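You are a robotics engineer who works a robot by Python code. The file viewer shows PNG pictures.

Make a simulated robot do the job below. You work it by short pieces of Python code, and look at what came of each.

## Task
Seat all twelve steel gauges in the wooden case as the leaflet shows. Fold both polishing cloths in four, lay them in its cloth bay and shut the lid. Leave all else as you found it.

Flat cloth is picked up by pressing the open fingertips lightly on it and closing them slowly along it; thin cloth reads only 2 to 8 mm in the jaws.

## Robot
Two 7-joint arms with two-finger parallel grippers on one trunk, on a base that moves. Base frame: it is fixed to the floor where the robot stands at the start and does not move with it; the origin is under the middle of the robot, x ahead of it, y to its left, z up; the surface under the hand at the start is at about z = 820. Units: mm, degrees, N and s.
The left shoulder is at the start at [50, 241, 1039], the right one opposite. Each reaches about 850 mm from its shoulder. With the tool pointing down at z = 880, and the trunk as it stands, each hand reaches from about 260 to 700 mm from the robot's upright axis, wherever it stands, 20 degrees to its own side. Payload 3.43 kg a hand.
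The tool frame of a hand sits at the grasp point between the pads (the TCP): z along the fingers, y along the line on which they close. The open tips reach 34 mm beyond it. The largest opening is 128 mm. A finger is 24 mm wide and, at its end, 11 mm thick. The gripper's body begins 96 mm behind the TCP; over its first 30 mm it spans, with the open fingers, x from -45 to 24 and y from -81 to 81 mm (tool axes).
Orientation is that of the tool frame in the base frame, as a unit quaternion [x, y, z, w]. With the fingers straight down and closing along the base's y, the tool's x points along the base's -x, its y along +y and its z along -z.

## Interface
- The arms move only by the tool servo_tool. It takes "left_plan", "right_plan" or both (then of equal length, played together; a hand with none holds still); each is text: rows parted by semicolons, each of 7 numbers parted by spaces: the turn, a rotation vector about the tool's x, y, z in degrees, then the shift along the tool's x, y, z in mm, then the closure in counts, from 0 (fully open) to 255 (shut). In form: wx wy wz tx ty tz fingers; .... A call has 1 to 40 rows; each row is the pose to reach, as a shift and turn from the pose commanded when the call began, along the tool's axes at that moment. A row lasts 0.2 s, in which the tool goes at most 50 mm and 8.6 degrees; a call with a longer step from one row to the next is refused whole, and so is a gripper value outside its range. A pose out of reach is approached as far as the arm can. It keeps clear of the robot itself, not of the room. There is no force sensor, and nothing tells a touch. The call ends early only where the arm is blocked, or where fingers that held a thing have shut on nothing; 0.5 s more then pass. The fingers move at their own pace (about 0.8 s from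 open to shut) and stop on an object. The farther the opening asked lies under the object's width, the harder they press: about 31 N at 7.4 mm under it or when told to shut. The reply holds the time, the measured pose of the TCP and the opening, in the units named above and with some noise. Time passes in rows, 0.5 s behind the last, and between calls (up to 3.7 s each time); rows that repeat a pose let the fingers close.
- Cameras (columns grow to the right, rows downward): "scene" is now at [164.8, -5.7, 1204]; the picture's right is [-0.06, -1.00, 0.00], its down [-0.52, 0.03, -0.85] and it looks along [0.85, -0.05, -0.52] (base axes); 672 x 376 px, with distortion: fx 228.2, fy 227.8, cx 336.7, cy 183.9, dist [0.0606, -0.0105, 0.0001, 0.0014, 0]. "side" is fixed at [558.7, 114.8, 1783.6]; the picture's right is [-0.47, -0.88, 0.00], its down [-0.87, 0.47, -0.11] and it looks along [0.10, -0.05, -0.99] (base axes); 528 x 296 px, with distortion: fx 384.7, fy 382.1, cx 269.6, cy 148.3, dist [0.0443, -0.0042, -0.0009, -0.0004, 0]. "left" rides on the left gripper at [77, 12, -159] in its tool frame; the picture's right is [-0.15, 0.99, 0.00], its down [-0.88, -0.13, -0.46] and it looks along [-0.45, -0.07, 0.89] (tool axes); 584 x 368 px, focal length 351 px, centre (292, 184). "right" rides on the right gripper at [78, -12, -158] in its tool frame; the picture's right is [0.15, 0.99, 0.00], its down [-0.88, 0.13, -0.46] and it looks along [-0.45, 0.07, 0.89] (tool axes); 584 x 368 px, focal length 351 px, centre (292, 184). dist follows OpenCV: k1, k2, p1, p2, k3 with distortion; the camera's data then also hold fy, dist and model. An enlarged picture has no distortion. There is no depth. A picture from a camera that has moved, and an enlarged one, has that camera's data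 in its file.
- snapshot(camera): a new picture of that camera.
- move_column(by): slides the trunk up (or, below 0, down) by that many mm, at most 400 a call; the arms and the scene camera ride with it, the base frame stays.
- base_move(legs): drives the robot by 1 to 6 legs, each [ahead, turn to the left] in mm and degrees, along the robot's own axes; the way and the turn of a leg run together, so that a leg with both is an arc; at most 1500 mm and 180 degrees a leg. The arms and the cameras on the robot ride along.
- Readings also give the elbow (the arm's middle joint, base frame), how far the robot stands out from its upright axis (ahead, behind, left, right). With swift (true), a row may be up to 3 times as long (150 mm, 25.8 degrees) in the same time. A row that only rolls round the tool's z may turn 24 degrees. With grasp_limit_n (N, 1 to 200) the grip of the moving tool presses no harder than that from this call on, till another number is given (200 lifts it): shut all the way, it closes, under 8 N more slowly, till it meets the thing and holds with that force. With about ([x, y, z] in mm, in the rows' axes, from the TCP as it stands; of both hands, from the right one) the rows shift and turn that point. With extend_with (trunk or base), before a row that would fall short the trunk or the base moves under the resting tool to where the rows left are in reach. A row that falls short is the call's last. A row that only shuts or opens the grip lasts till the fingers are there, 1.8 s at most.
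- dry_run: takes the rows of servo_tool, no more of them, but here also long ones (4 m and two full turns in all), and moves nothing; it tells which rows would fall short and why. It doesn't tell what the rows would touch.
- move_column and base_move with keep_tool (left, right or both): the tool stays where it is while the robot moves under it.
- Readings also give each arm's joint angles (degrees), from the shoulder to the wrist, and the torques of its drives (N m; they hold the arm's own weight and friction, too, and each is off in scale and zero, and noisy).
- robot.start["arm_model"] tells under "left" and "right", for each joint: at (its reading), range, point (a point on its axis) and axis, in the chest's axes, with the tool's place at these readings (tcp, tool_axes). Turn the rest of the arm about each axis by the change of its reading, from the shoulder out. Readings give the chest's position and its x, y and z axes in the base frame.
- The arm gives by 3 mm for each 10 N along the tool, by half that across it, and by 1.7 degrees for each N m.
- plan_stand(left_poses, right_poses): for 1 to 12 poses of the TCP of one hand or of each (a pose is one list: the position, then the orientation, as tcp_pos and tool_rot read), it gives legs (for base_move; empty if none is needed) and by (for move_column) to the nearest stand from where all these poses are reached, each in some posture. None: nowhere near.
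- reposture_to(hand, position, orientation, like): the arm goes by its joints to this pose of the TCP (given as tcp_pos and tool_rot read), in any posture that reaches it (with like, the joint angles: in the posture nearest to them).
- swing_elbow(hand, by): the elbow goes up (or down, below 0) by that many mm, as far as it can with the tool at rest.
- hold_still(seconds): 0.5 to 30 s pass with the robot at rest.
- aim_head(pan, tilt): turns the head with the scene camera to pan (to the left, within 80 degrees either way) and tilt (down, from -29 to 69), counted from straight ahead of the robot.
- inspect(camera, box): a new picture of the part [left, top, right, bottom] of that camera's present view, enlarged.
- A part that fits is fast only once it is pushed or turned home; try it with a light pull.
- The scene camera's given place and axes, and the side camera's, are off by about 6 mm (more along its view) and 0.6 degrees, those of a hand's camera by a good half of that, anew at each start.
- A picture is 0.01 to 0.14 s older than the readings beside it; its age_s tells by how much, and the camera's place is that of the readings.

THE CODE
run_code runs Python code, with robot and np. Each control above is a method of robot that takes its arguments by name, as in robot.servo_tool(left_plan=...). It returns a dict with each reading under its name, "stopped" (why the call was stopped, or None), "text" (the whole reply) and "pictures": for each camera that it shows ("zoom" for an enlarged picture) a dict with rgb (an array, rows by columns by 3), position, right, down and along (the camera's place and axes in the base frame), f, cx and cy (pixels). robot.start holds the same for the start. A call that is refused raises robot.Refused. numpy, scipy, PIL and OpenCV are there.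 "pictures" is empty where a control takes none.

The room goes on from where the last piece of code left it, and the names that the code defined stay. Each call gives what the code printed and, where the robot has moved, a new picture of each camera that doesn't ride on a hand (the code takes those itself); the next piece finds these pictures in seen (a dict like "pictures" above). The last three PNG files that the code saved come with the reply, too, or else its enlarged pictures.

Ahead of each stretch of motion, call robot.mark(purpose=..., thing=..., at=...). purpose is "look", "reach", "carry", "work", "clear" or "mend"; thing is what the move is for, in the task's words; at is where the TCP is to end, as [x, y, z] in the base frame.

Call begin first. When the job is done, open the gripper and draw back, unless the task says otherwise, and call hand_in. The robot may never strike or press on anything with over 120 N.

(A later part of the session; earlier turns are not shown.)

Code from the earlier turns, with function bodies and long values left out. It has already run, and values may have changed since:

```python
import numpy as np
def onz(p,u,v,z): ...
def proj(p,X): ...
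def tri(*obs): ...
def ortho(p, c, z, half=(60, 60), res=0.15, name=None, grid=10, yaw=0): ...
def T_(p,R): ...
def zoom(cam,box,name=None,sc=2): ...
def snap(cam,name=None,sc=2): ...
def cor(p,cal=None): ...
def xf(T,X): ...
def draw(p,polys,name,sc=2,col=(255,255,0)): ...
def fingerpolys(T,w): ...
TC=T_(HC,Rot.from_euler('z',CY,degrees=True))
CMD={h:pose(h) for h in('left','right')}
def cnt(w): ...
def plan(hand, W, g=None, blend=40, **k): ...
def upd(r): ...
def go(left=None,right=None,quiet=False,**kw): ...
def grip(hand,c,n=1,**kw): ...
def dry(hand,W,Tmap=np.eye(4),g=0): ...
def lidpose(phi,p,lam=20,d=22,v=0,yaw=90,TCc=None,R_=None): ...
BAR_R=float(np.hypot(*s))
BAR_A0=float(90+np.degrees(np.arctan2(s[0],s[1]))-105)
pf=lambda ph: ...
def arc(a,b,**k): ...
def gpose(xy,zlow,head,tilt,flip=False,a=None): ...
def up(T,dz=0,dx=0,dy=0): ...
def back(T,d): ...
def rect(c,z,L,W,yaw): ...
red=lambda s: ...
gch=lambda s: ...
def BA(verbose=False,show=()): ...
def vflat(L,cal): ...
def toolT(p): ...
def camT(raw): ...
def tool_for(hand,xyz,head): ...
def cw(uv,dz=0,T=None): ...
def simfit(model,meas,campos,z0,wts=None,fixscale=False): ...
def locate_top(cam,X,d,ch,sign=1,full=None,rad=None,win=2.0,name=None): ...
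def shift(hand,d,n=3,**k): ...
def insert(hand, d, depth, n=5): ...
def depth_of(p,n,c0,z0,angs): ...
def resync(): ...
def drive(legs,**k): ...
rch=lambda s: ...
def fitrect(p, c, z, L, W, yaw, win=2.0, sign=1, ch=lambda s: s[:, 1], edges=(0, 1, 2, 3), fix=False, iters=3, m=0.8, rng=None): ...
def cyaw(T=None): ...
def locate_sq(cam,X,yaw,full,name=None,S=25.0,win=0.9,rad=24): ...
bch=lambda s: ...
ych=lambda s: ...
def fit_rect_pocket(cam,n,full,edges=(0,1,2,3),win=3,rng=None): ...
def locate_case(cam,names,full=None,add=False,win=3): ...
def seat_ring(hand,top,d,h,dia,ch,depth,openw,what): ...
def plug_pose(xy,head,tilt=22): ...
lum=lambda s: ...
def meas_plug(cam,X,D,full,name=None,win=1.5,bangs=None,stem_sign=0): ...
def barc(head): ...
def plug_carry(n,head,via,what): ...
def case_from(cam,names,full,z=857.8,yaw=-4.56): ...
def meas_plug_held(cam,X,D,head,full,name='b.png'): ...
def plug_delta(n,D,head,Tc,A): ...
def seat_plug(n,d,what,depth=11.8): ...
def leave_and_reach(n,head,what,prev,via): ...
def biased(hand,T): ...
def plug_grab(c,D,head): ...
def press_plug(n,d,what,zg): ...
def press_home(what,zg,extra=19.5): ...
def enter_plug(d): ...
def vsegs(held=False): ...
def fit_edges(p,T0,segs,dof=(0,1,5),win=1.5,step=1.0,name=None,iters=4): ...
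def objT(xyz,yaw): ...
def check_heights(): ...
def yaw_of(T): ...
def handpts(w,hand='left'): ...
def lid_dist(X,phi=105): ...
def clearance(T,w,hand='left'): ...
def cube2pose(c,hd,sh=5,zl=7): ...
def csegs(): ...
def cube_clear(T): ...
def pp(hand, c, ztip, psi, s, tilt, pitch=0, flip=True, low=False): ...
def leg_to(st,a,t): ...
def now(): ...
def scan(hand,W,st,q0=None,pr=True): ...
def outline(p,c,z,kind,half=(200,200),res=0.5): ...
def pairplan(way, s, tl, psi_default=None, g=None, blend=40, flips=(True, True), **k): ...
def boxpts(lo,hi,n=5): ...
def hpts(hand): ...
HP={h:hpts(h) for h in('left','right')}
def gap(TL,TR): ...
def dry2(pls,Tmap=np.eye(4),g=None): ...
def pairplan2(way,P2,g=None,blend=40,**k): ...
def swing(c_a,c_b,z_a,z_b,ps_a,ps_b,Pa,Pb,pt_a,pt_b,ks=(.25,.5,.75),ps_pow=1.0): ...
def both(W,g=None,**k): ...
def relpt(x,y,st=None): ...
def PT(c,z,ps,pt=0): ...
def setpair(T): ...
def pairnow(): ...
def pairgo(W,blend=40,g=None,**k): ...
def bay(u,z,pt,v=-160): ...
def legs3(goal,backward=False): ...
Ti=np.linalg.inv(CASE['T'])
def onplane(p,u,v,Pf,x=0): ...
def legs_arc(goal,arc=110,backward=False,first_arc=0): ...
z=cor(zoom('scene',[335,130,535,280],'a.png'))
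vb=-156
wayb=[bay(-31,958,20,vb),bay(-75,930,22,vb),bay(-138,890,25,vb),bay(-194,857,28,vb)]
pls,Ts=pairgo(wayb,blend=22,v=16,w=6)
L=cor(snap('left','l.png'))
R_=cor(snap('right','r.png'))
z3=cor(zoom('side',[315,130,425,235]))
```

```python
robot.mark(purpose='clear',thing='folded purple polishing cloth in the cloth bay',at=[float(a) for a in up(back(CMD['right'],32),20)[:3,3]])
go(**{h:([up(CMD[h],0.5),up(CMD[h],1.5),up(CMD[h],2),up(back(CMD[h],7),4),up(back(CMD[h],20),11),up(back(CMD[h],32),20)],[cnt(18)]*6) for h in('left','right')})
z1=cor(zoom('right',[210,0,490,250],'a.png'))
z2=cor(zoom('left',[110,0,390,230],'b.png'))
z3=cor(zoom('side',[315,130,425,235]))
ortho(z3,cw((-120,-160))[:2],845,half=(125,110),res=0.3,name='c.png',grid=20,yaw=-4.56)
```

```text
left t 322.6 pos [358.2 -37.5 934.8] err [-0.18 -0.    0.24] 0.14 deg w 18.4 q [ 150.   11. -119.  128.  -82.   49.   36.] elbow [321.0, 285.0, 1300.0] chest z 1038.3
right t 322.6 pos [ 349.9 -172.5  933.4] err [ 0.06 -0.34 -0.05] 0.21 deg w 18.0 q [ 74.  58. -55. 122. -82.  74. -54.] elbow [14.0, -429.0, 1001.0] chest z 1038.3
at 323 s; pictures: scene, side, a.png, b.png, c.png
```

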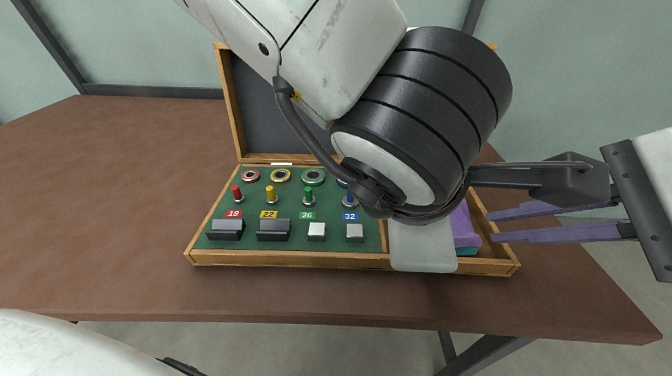

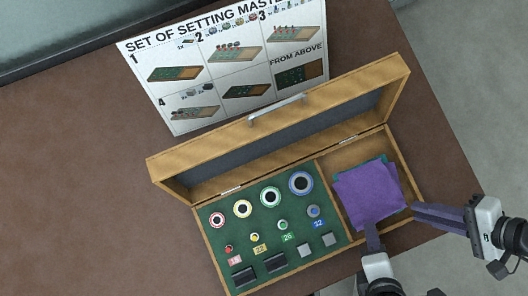

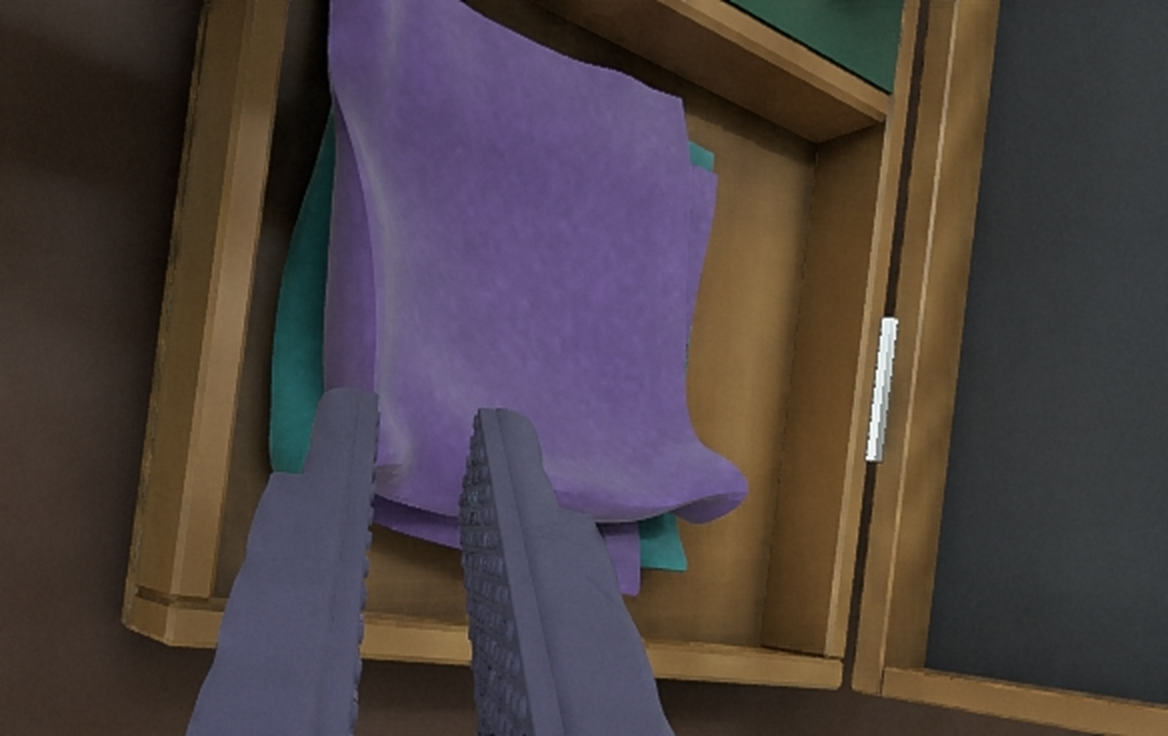

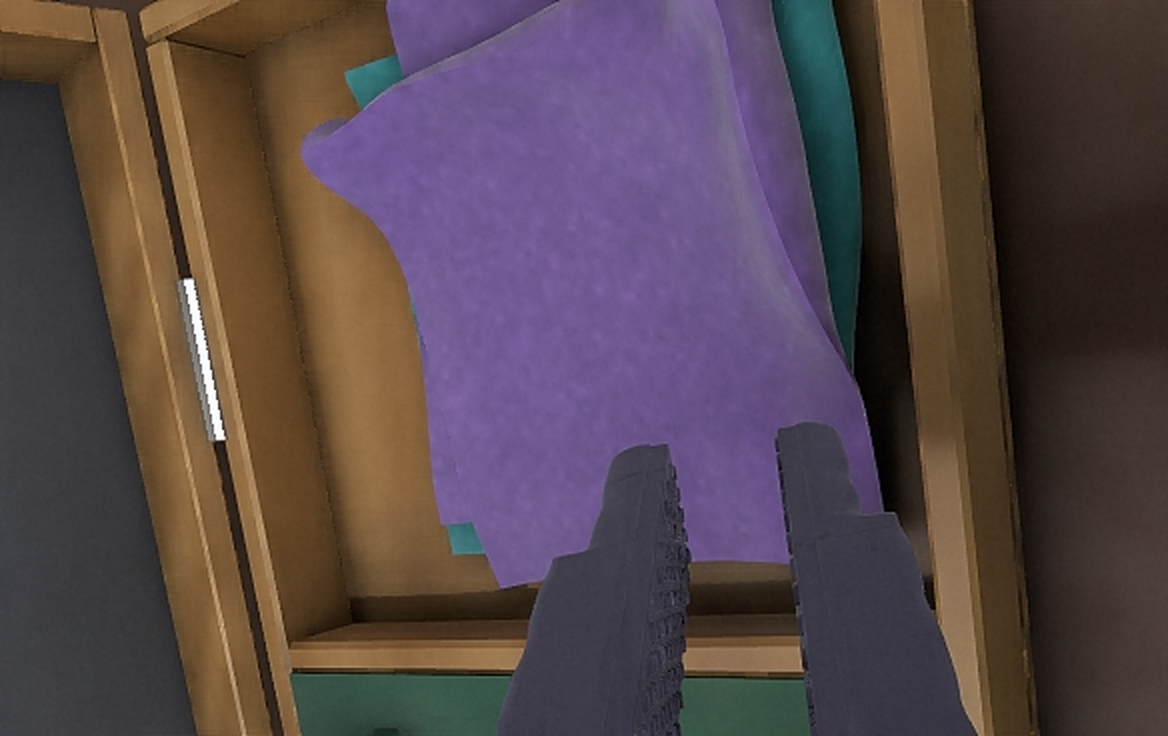

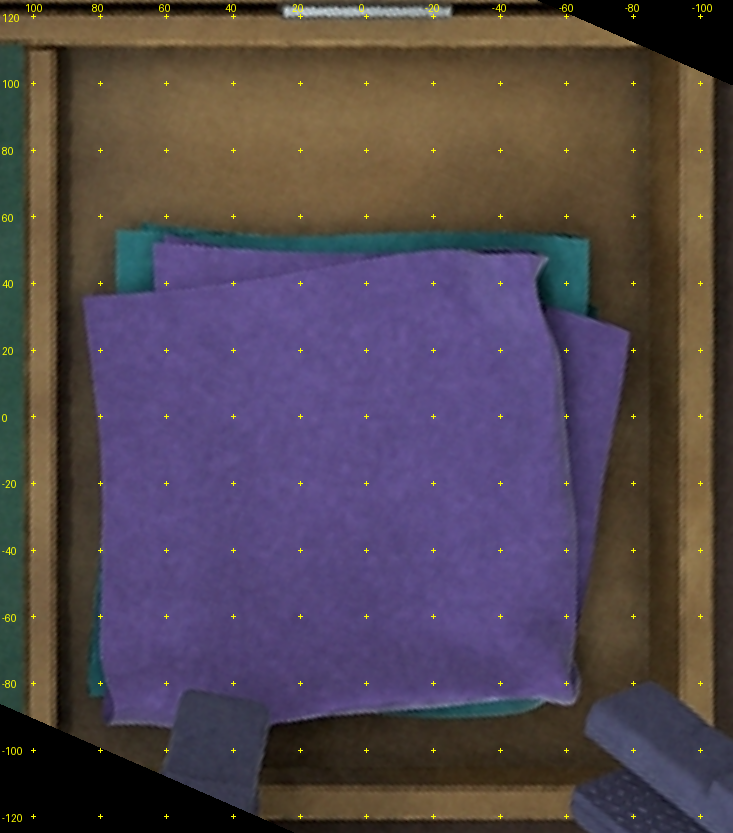

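```python
Tpre=lidpose(105,60,d=70); print(Tpre, CMD['left'])
pl=plan('left',[up(CMD['left'],110,25,20),back(Tpre,50),Tpre],g=[cnt(28)]*3,blend=[60,30])
print(dry('left',pl[0]))
print([min(clearance(T,28,'left').values()) for T in pl[0]],[gap(T,CMD['right']) for T in pl[0]])
print(dry('left',[Tpre]+[lidpose(ph,pf(ph),d=21) for ph in(105,90,70,50,30,15,0)]))
```

```text
[[  -0.25   -0.86    0.44  654.39]
 [  -0.92    0.07   -0.38   57.19]
 [   0.3    -0.5    -0.81 1175.06]
 [   0.      0.      0.      1.  ]] [[ -0.21  -0.88   0.42 358.38]
 [ -0.94   0.07  -0.34 -37.5 ]
 [  0.27  -0.47  -0.84 934.56]
 [  0.     0.     0.     1.  ]]
every row is in reach
[192.5, 194.3, 193.6, 183.6, 164.9, 142.0, 119.0, 96.0, 77.6, 73.8, 77.4, 64.0, 43.6, 37.2] [64, 78, 94, 120, 150, 183, 218, 247, 276, 308, 341, 363, 360, 359]
every row is in reach
at 323 s; pictures: scene, side
```

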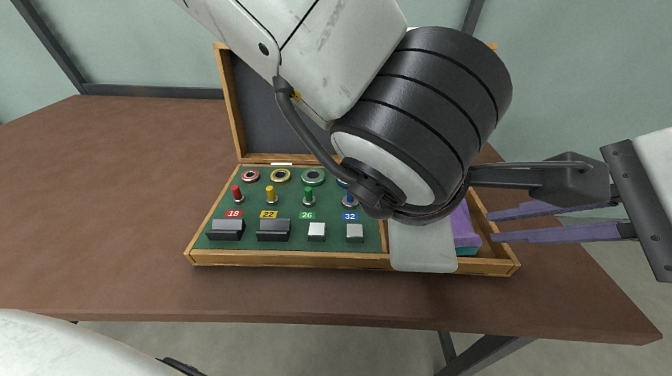

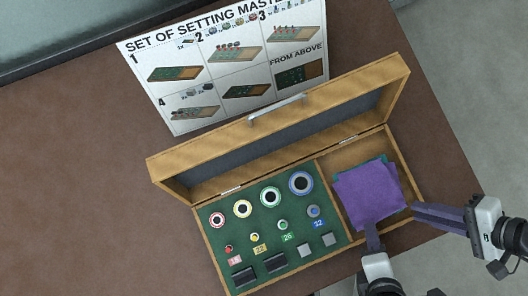

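```python
def sidept(a,b,z=845):
    X=cw((-120+a,-160+b)); X[2]=z; return (z3,*proj(z3,X)[0])
for n,obs in[('top layer corner',[(z1,682/2,98/2),(z2,501/2,588/2),sidept(36,85)]),('2nd corner',[(z1,717/2,175/2),(z2,442/2,524/2),sidept(52,64)]),('curl',[(z1,747/2,488/2),(z2,302/2,153/2),sidept(48,-50)]),('lower crease corner',[(z1,638/2,595/2),sidept(26,-79)]),('fold top',[(z1,385/2,468/2),sidept(-80,-55)])]:
    X,e=tri(*obs); print(n,np.round(xf(Ti,X)[0],1),'z %.1f'%X[2],e)
robot.mark(purpose='reach',thing='handle of the lid',at=[float(a) for a in lidpose(105,60,d=21)[:3,3]])
pl=plan('left',[up(CMD['left'],110,25,20),back(Tpre,35),Tpre],g=[cnt(28)]*3,blend=[60,25])
print([min(clearance(T,28,'left').values()) for T in pl[0]])
go(left=pl)
S=cor(zoom('scene',[360,160,520,280],'a.png')); L=cor(snap('left','l.png'))
```

```text
top layer corner [-84.9 -76.4 -22.2] z 835.8 [1.0, 1.1, 0.4]
2nd corner [-68.5 -97.3 -19.1] z 838.9 [1.0, 1.2, 0.4]
curl [ -71.7 -201.4   11.5] z 869.5 [1.6, 1.0, 1.4]
lower crease corner [ -93.7 -235.9   -5. ] z 853.0 [0.5, 0.5]
fold top [-195.  -210.6    9.3] z 867.3 [2.5, 2.5]
[192.5, 194.5, 192.6, 179.5, 156.7, 130.9, 105.1, 79.5, 63.4, 65.3, 62.7, 44.0, 37.2]
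left t 325.6 pos [ 654.6   56.8 1175.3] err [ 0.21 -0.39  0.24] 0.21 deg w 28.4 q [ 138.   30. -110.   63.  -66.   79.  -45.] elbow [388.0, 362.0, 1238.0] chest z 1037.9
at 326 s; pictures: scene, side, a.png, l.png
```

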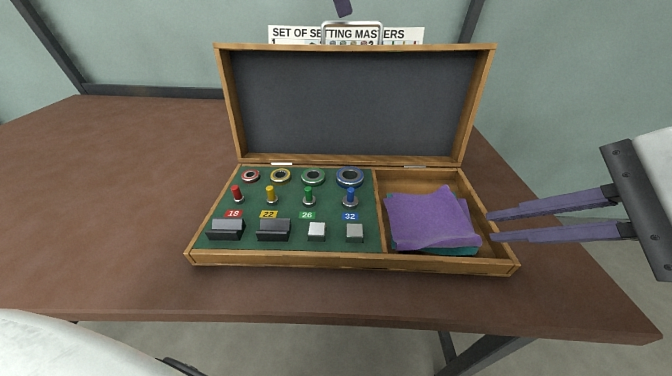

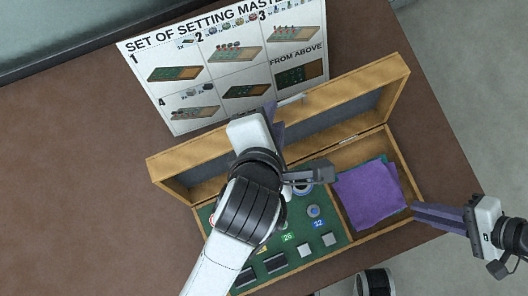

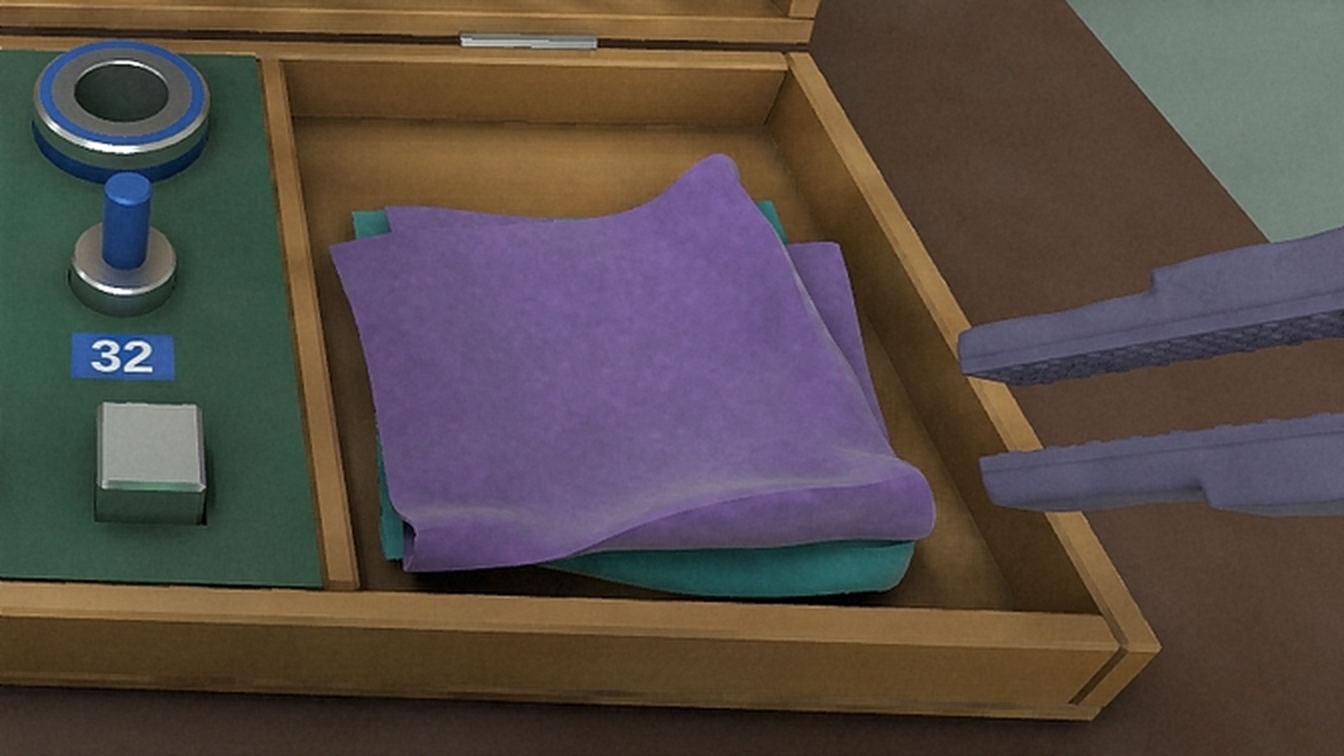

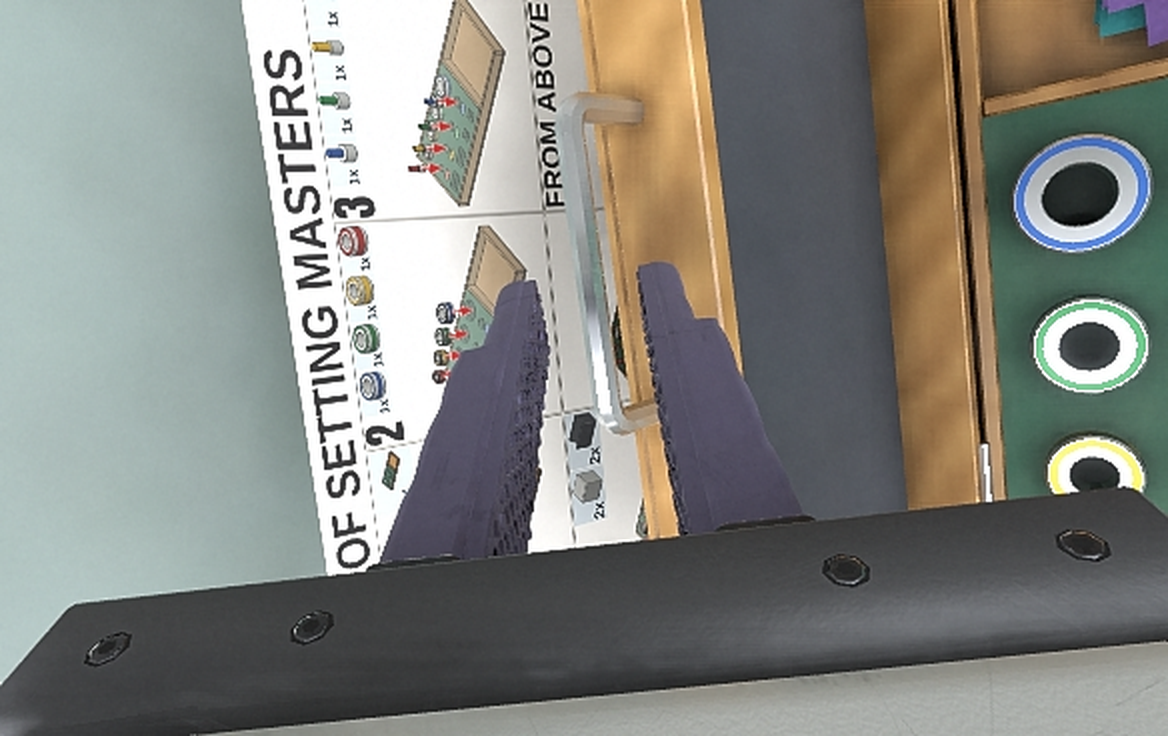

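```python
z=cor(zoom('scene',[185,155,395,275],'a.png'))
a=np.radians(105+BAR_A0); bar=[xf(TC,[-BAR_R*np.cos(a),v,BAR_R*np.sin(a)])[0] for v in(-55,55)]
zl=cor(zoom('left',[220,30,380,240]))
draw(zl,[bar]+fingerpolys(lidpose(105,60,d=21)@T_([0,1.9,0],np.eye(3)),28),'b.png')
print(CMD['right'])
Tr=up(CMD['right'],45,-95,-60)
print(dry('right',[up(CMD['right'],20,-30,-15),Tr])); scan('right',[Tr],now())
```

```text
[[  -0.15    0.88    0.45  349.84]
 [   0.9    -0.07    0.44 -172.16]
 [   0.41    0.47   -0.78  933.45]
 [   0.      0.      0.      1.  ]]
every row is in reach
  right [ 76.  80. -47. 127. -62.  77. -66.] e 0.0 el [-106. -433. 1035.] wr rel [ 310. -350.  124.]
at 326 s; pictures: scene, side, a.png, b.png
```

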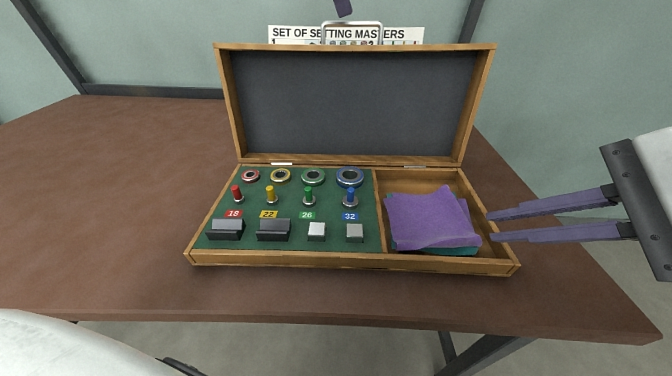

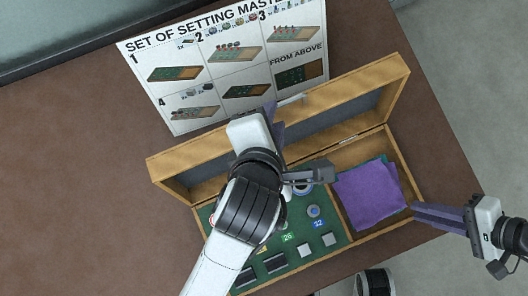

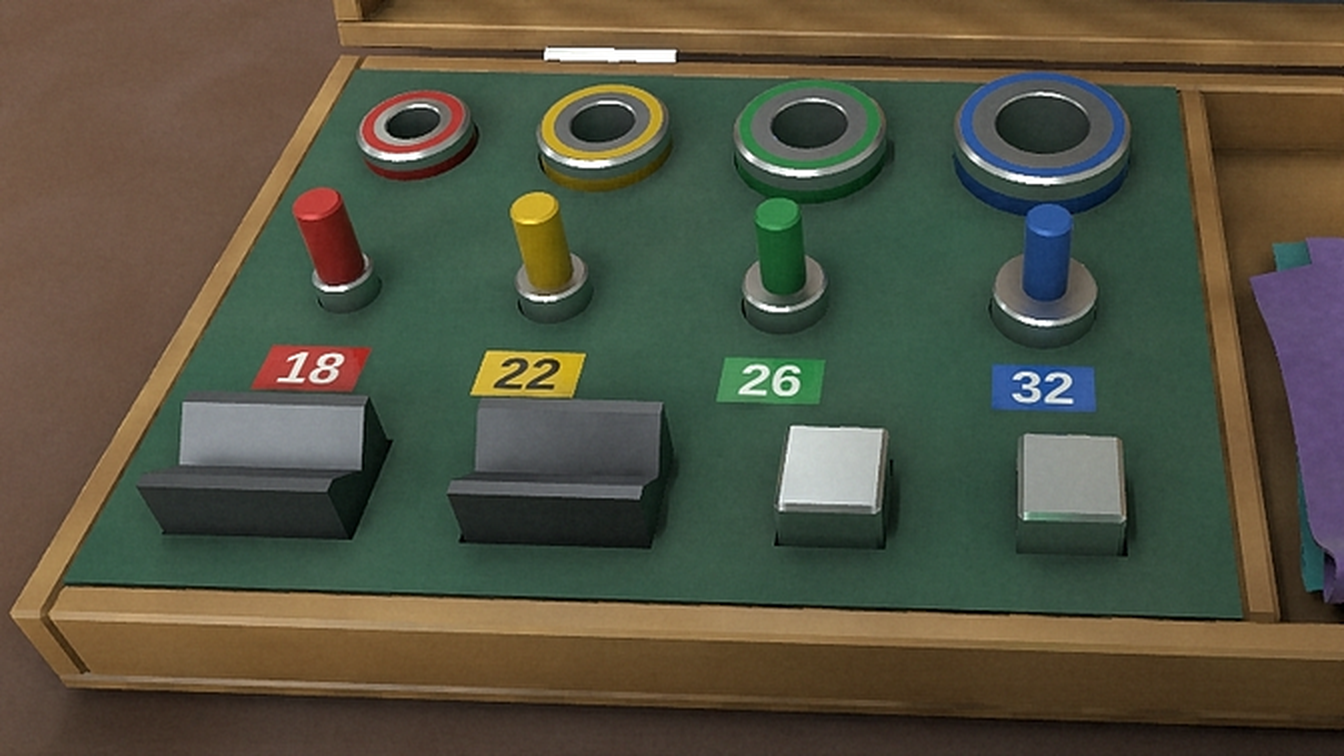

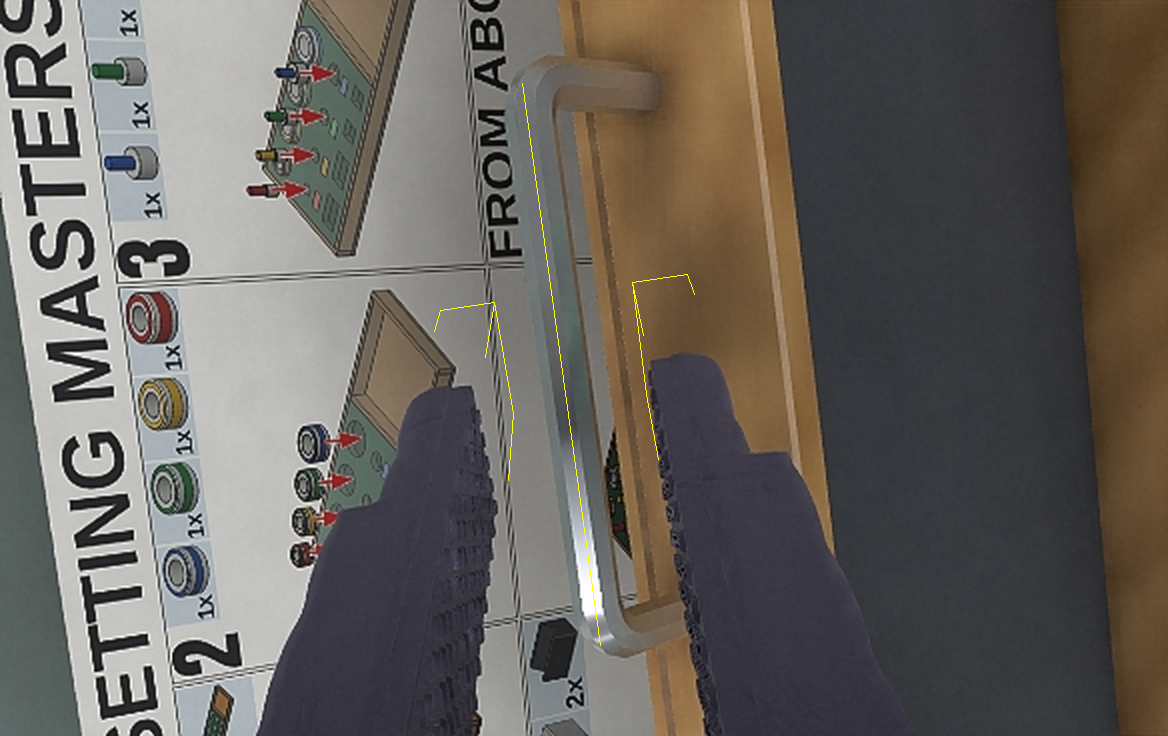

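```python
pl=plan('left',[lidpose(105,60,d=21)],g=[cnt(28)],v=16,n=6)
pr=plan('right',[up(CMD['right'],22,-25,-15),Tr],g=[cnt(60),cnt(60)],n=6,blend=20)
go(left=pl,right=pr)
grip('left',255,grasp_limit_n=14)
Ts=arc(105,0.3,v=28,eout=5)
print(len(Ts),dry('left',Ts,g=255))
P_=xf(np.linalg.inv(TC),xf(CMD['right'],HP['right']+0)); print('right hand nearest radius',np.hypot(P_[:,0],P_[:,2]).min(), min(gap(T,CMD['right']) for T in Ts))
```

```text
left t 327.1 pos [ 675.8   38.8 1135.5] err [-0.2   0.16  0.31] 0.21 deg w 28.4 q [ 133.   30. -111.   63.  -68.   74.  -44.] elbow [402.0, 352.0, 1222.0] chest z 1037.9
right t 327.1 pos [ 254.2 -231.6  978.5] err [-0.64  0.56  0.05] 0.16 deg w 59.4 q [ 73.  80. -44. 127. -62.  78. -66.] elbow [-105.0, -431.0, 1032.0] chest z 1037.9
left t 328.7 pos [ 676.7   38.9 1135.8] err [0.7  0.26 0.61] 0.17 deg w 9.7 q [ 133.   30. -111.   63.  -68.   74.  -44.] elbow [402.0, 352.0, 1222.0] chest z 1037.9
21 every row is in reach
right hand nearest radius 284.40280645411775 251
at 329 s; pictures: scene, side
```

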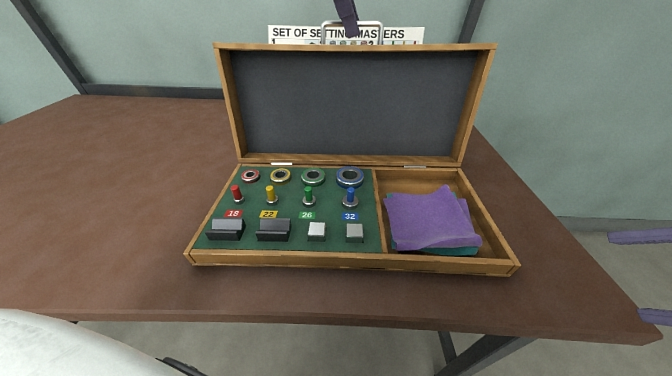

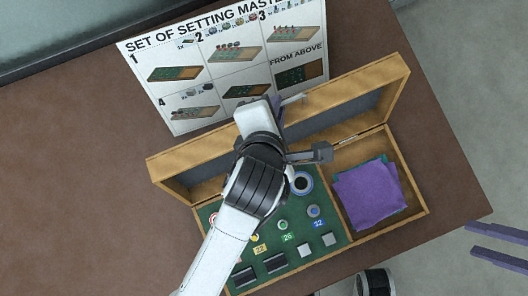

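```python
robot.mark(purpose='work',thing='lid of the wooden case: shut it',at=[float(a) for a in Ts[-1][:3,3]])
go(left=(Ts,[255]*len(Ts)))
L=cor(snap('left','l.png')); R_=cor(snap('right','r.png')); z=cor(zoom('scene',[400,200,560,310],'a.png'))
```

```text
left t 333.1 pos [316.1  67.6 908.2] err [0.02 0.05 2.92] 0.29 deg w 10.1 q [ 143.   41. -119.  142.  -69.   51.   19.] elbow [375.0, 425.0, 1228.0] chest z 1038.2
at 333 s; pictures: scene, side, l.png, r.png, a.png
```

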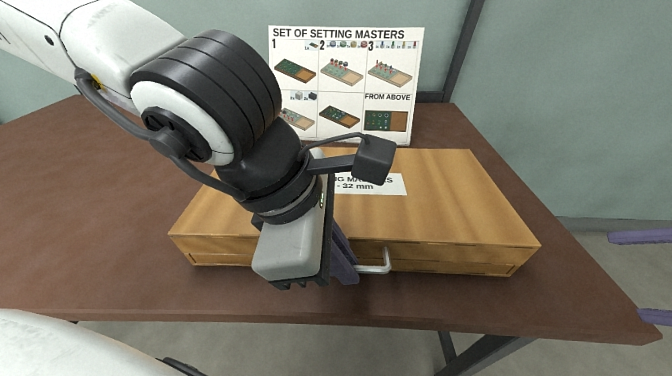

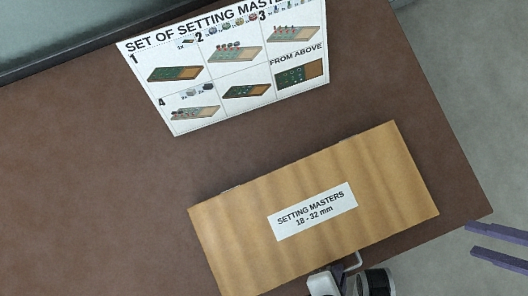

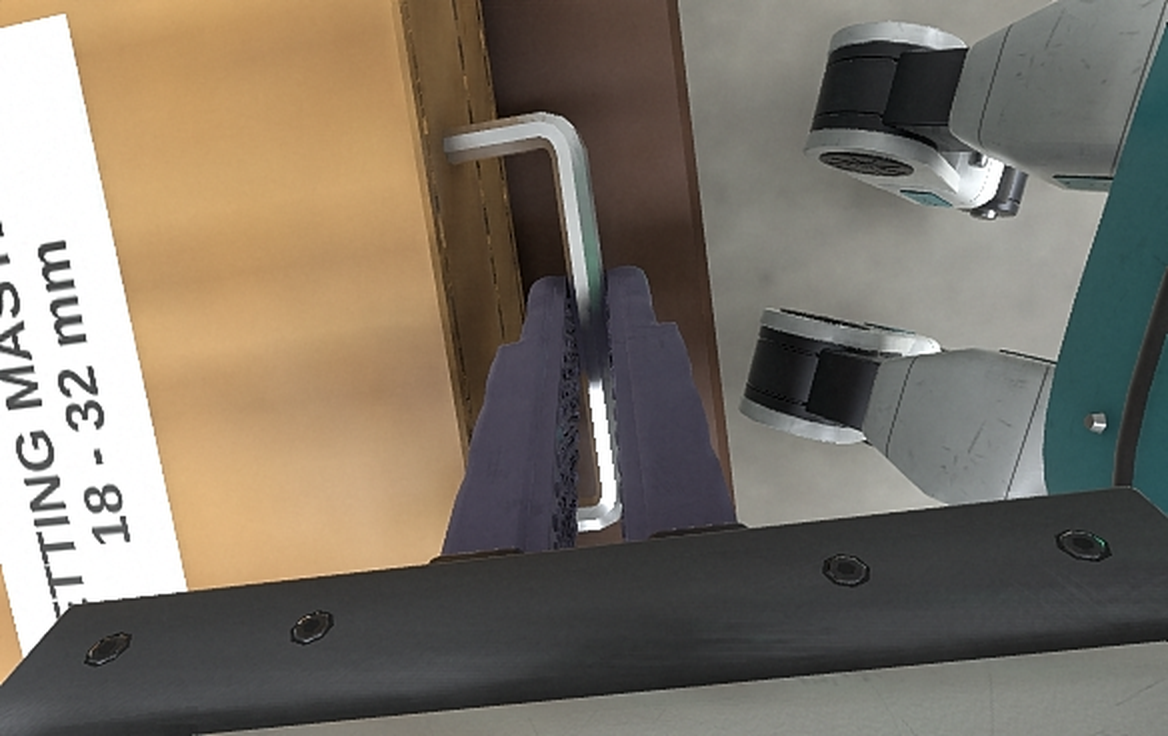

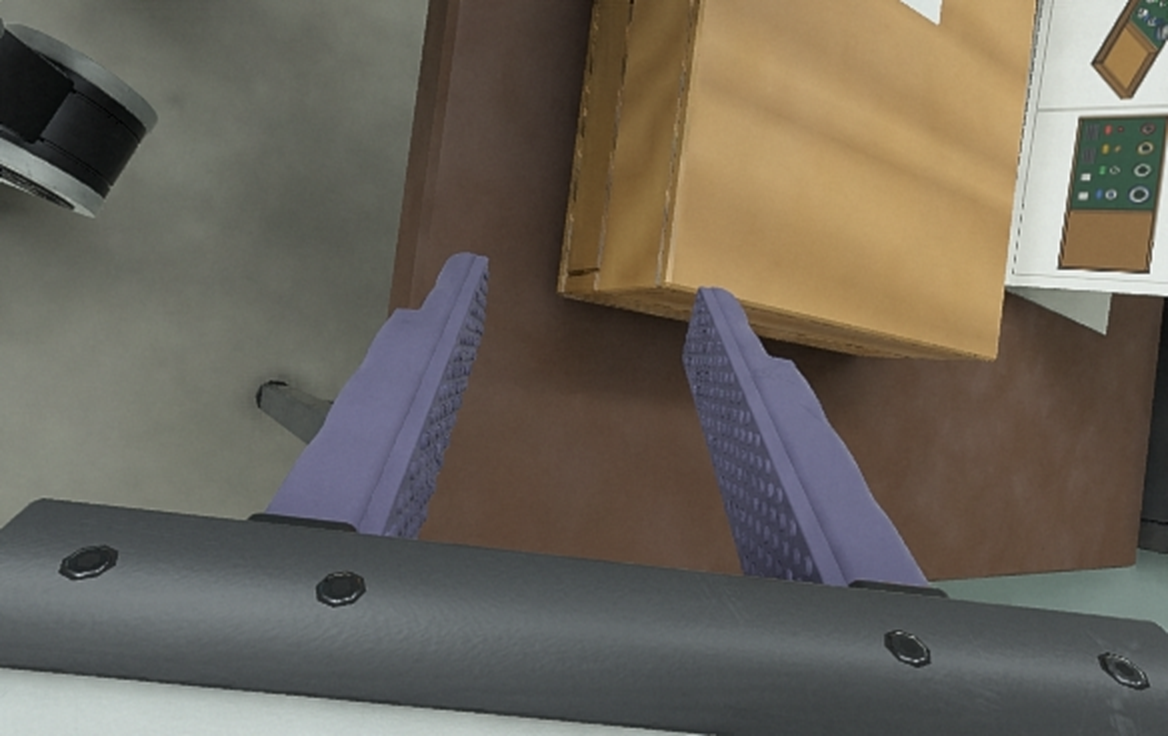

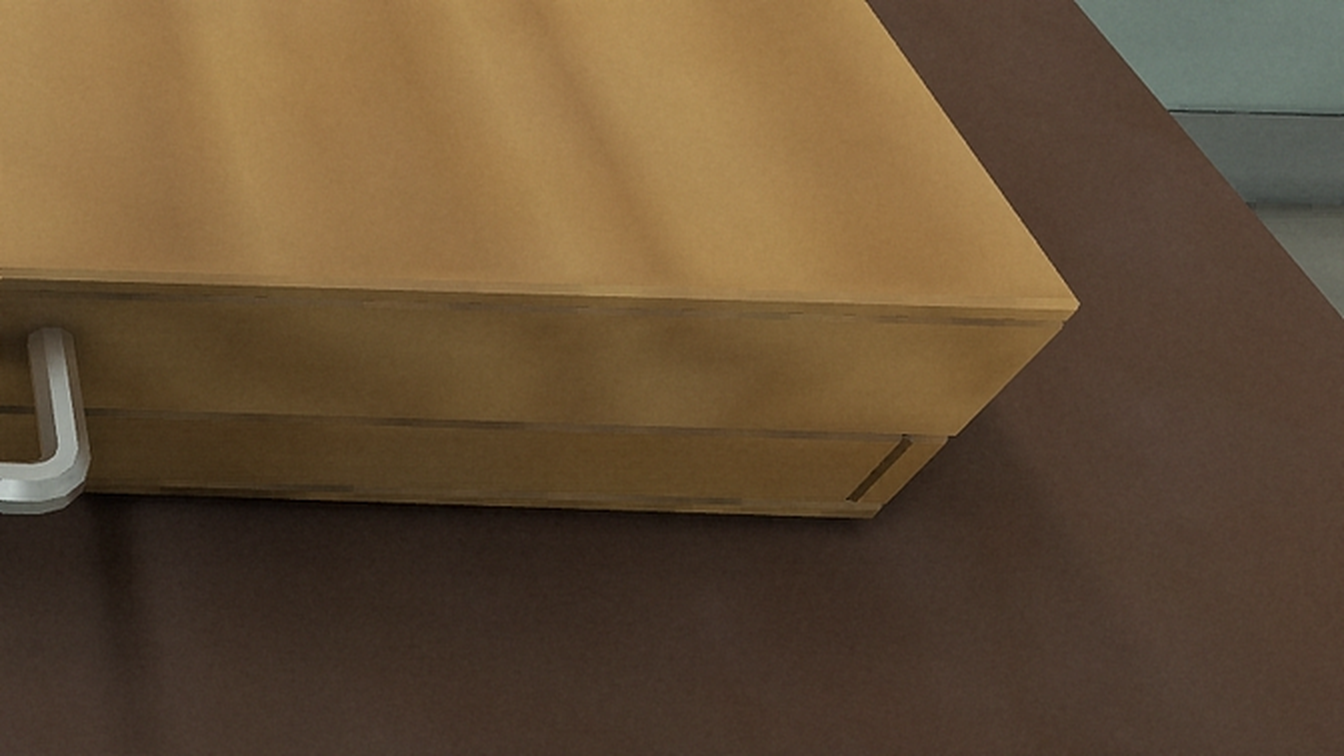

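```python
T0=up(CMD['left'],2.5)
Tend=up(T0,150,-10,150)
robot.mark(purpose='clear',thing='handle of the shut lid',at=[float(a) for a in Tend[:3,3]])
go(left=([T0,T0],[cnt(24)]*2),grasp_limit_n=200)
pl=plan('left',[back(T0,70),Tend],g=[cnt(24),0],blend=[25])
pr=([CMD['right']]*len(pl[0]),[0]*len(pl[0]))
print(dry('left',pl[0]),[np.round(xf(T,[0,0,34])[0]) for T in pl[0]],pl[1])
```

```text
left t 333.9 pos [316.4  67.4 908.2] err [ 0.32 -0.15  0.42] 0.28 deg w 23.8 q [ 143.   42. -119.  142.  -69.   51.   18.] elbow [375.0, 426.0, 1226.0] chest z 1038.0
every row is in reach [array([317.,  60., 888.]), array([315.,  72., 919.]), array([314.,  92., 949.]), array([312., 122., 970.]), array([311., 153., 990.]), array([ 309.,  182., 1010.]), array([ 308.,  200., 1022.]), array([ 308.,  206., 1026.])] [207, 207, 0, 0, 0, 0, 0, 0]
at 334 s; pictures: scene, side
```

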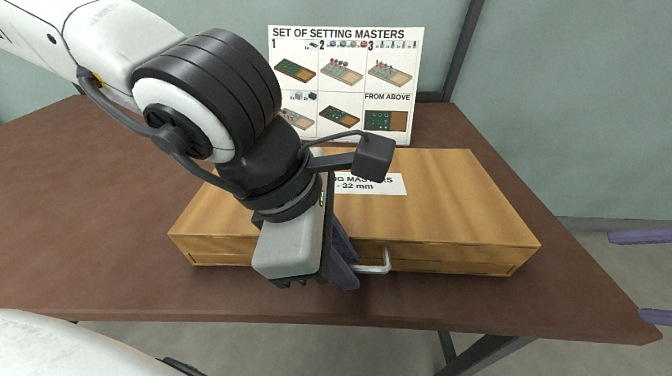

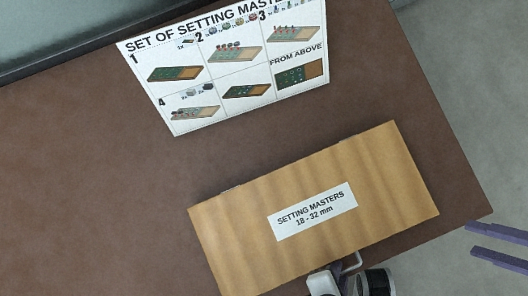

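```python
pl=(pl[0],[207,207,207]+[0]*(len(pl[0])-3))
go(left=pl,right=pr)
z=cor(zoom('scene',[155,130,555,320],'a.png'))
zr=cor(zoom('right',[260,0,420,180],'b.png'))
Sd=cor(snap('side')); Sx=cor(snap('scene'))
z2=cor(zoom('scene',[160,215,300,290],'c.png'))
```

```text
left t 335.9 pos [ 305.6  217.8 1058.2] err [-0.48  0.25  0.42] 0.22 deg w 128.2 q [152.  74. -91. 134. -38.  97.   1.] elbow [320.0, 560.0, 1130.0] chest z 1037.9
right t 335.9 pos [ 255.  -231.7  978.5] err [0.16 0.46 0.05] 0.16 deg w 128.2 q [ 73.  80. -44. 127. -62.  78. -66.] elbow [-104.0, -431.0, 1031.0] chest z 1037.9
at 336 s; pictures: scene, side, a.png, b.png, c.png
```

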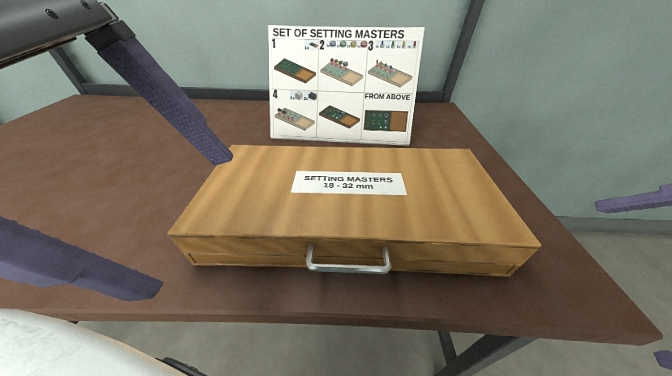

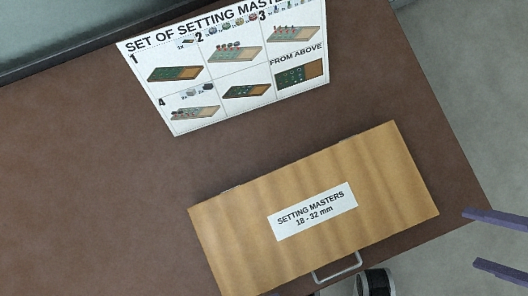

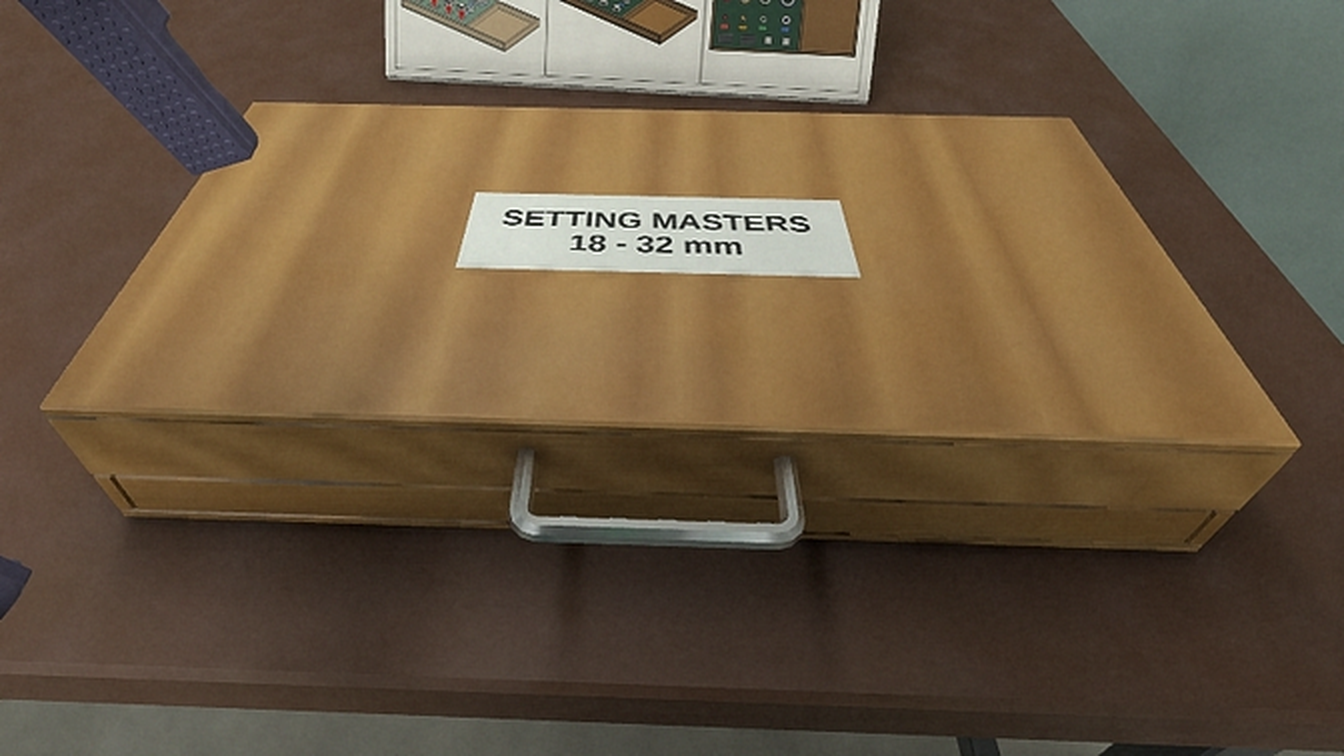

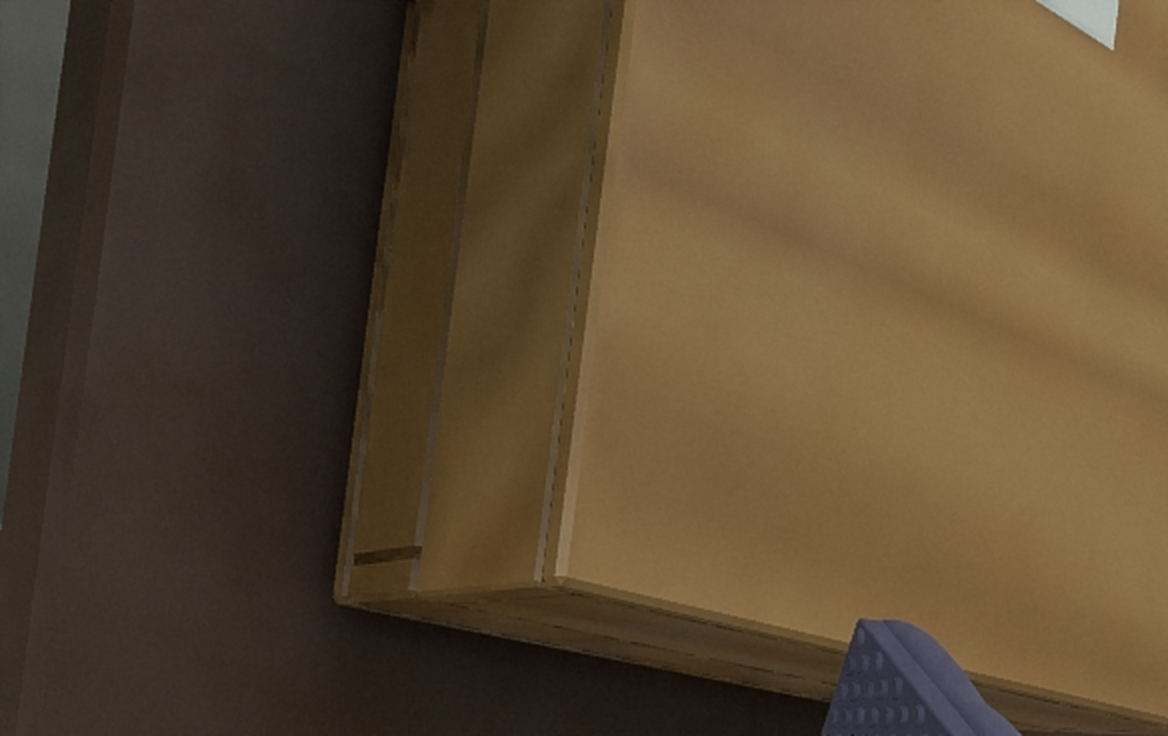

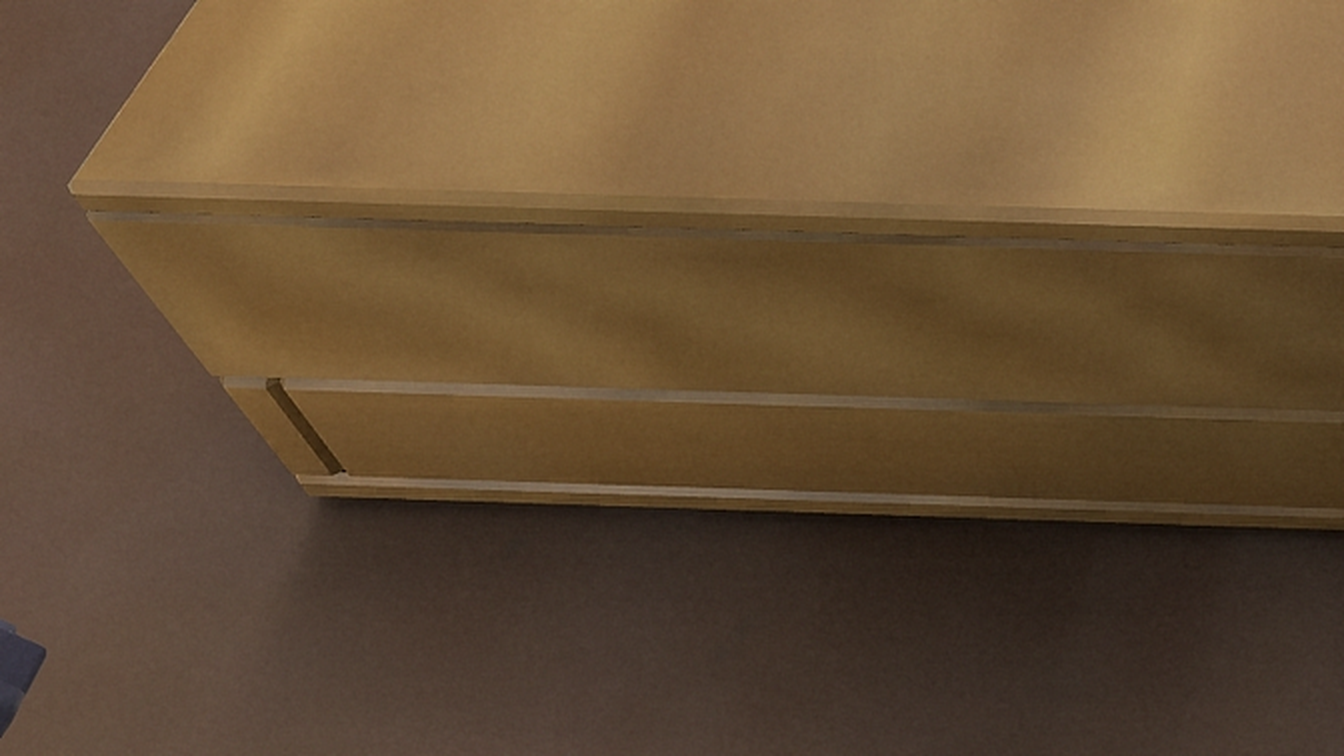

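Request:
hand_in()

```text
Handed in.
```

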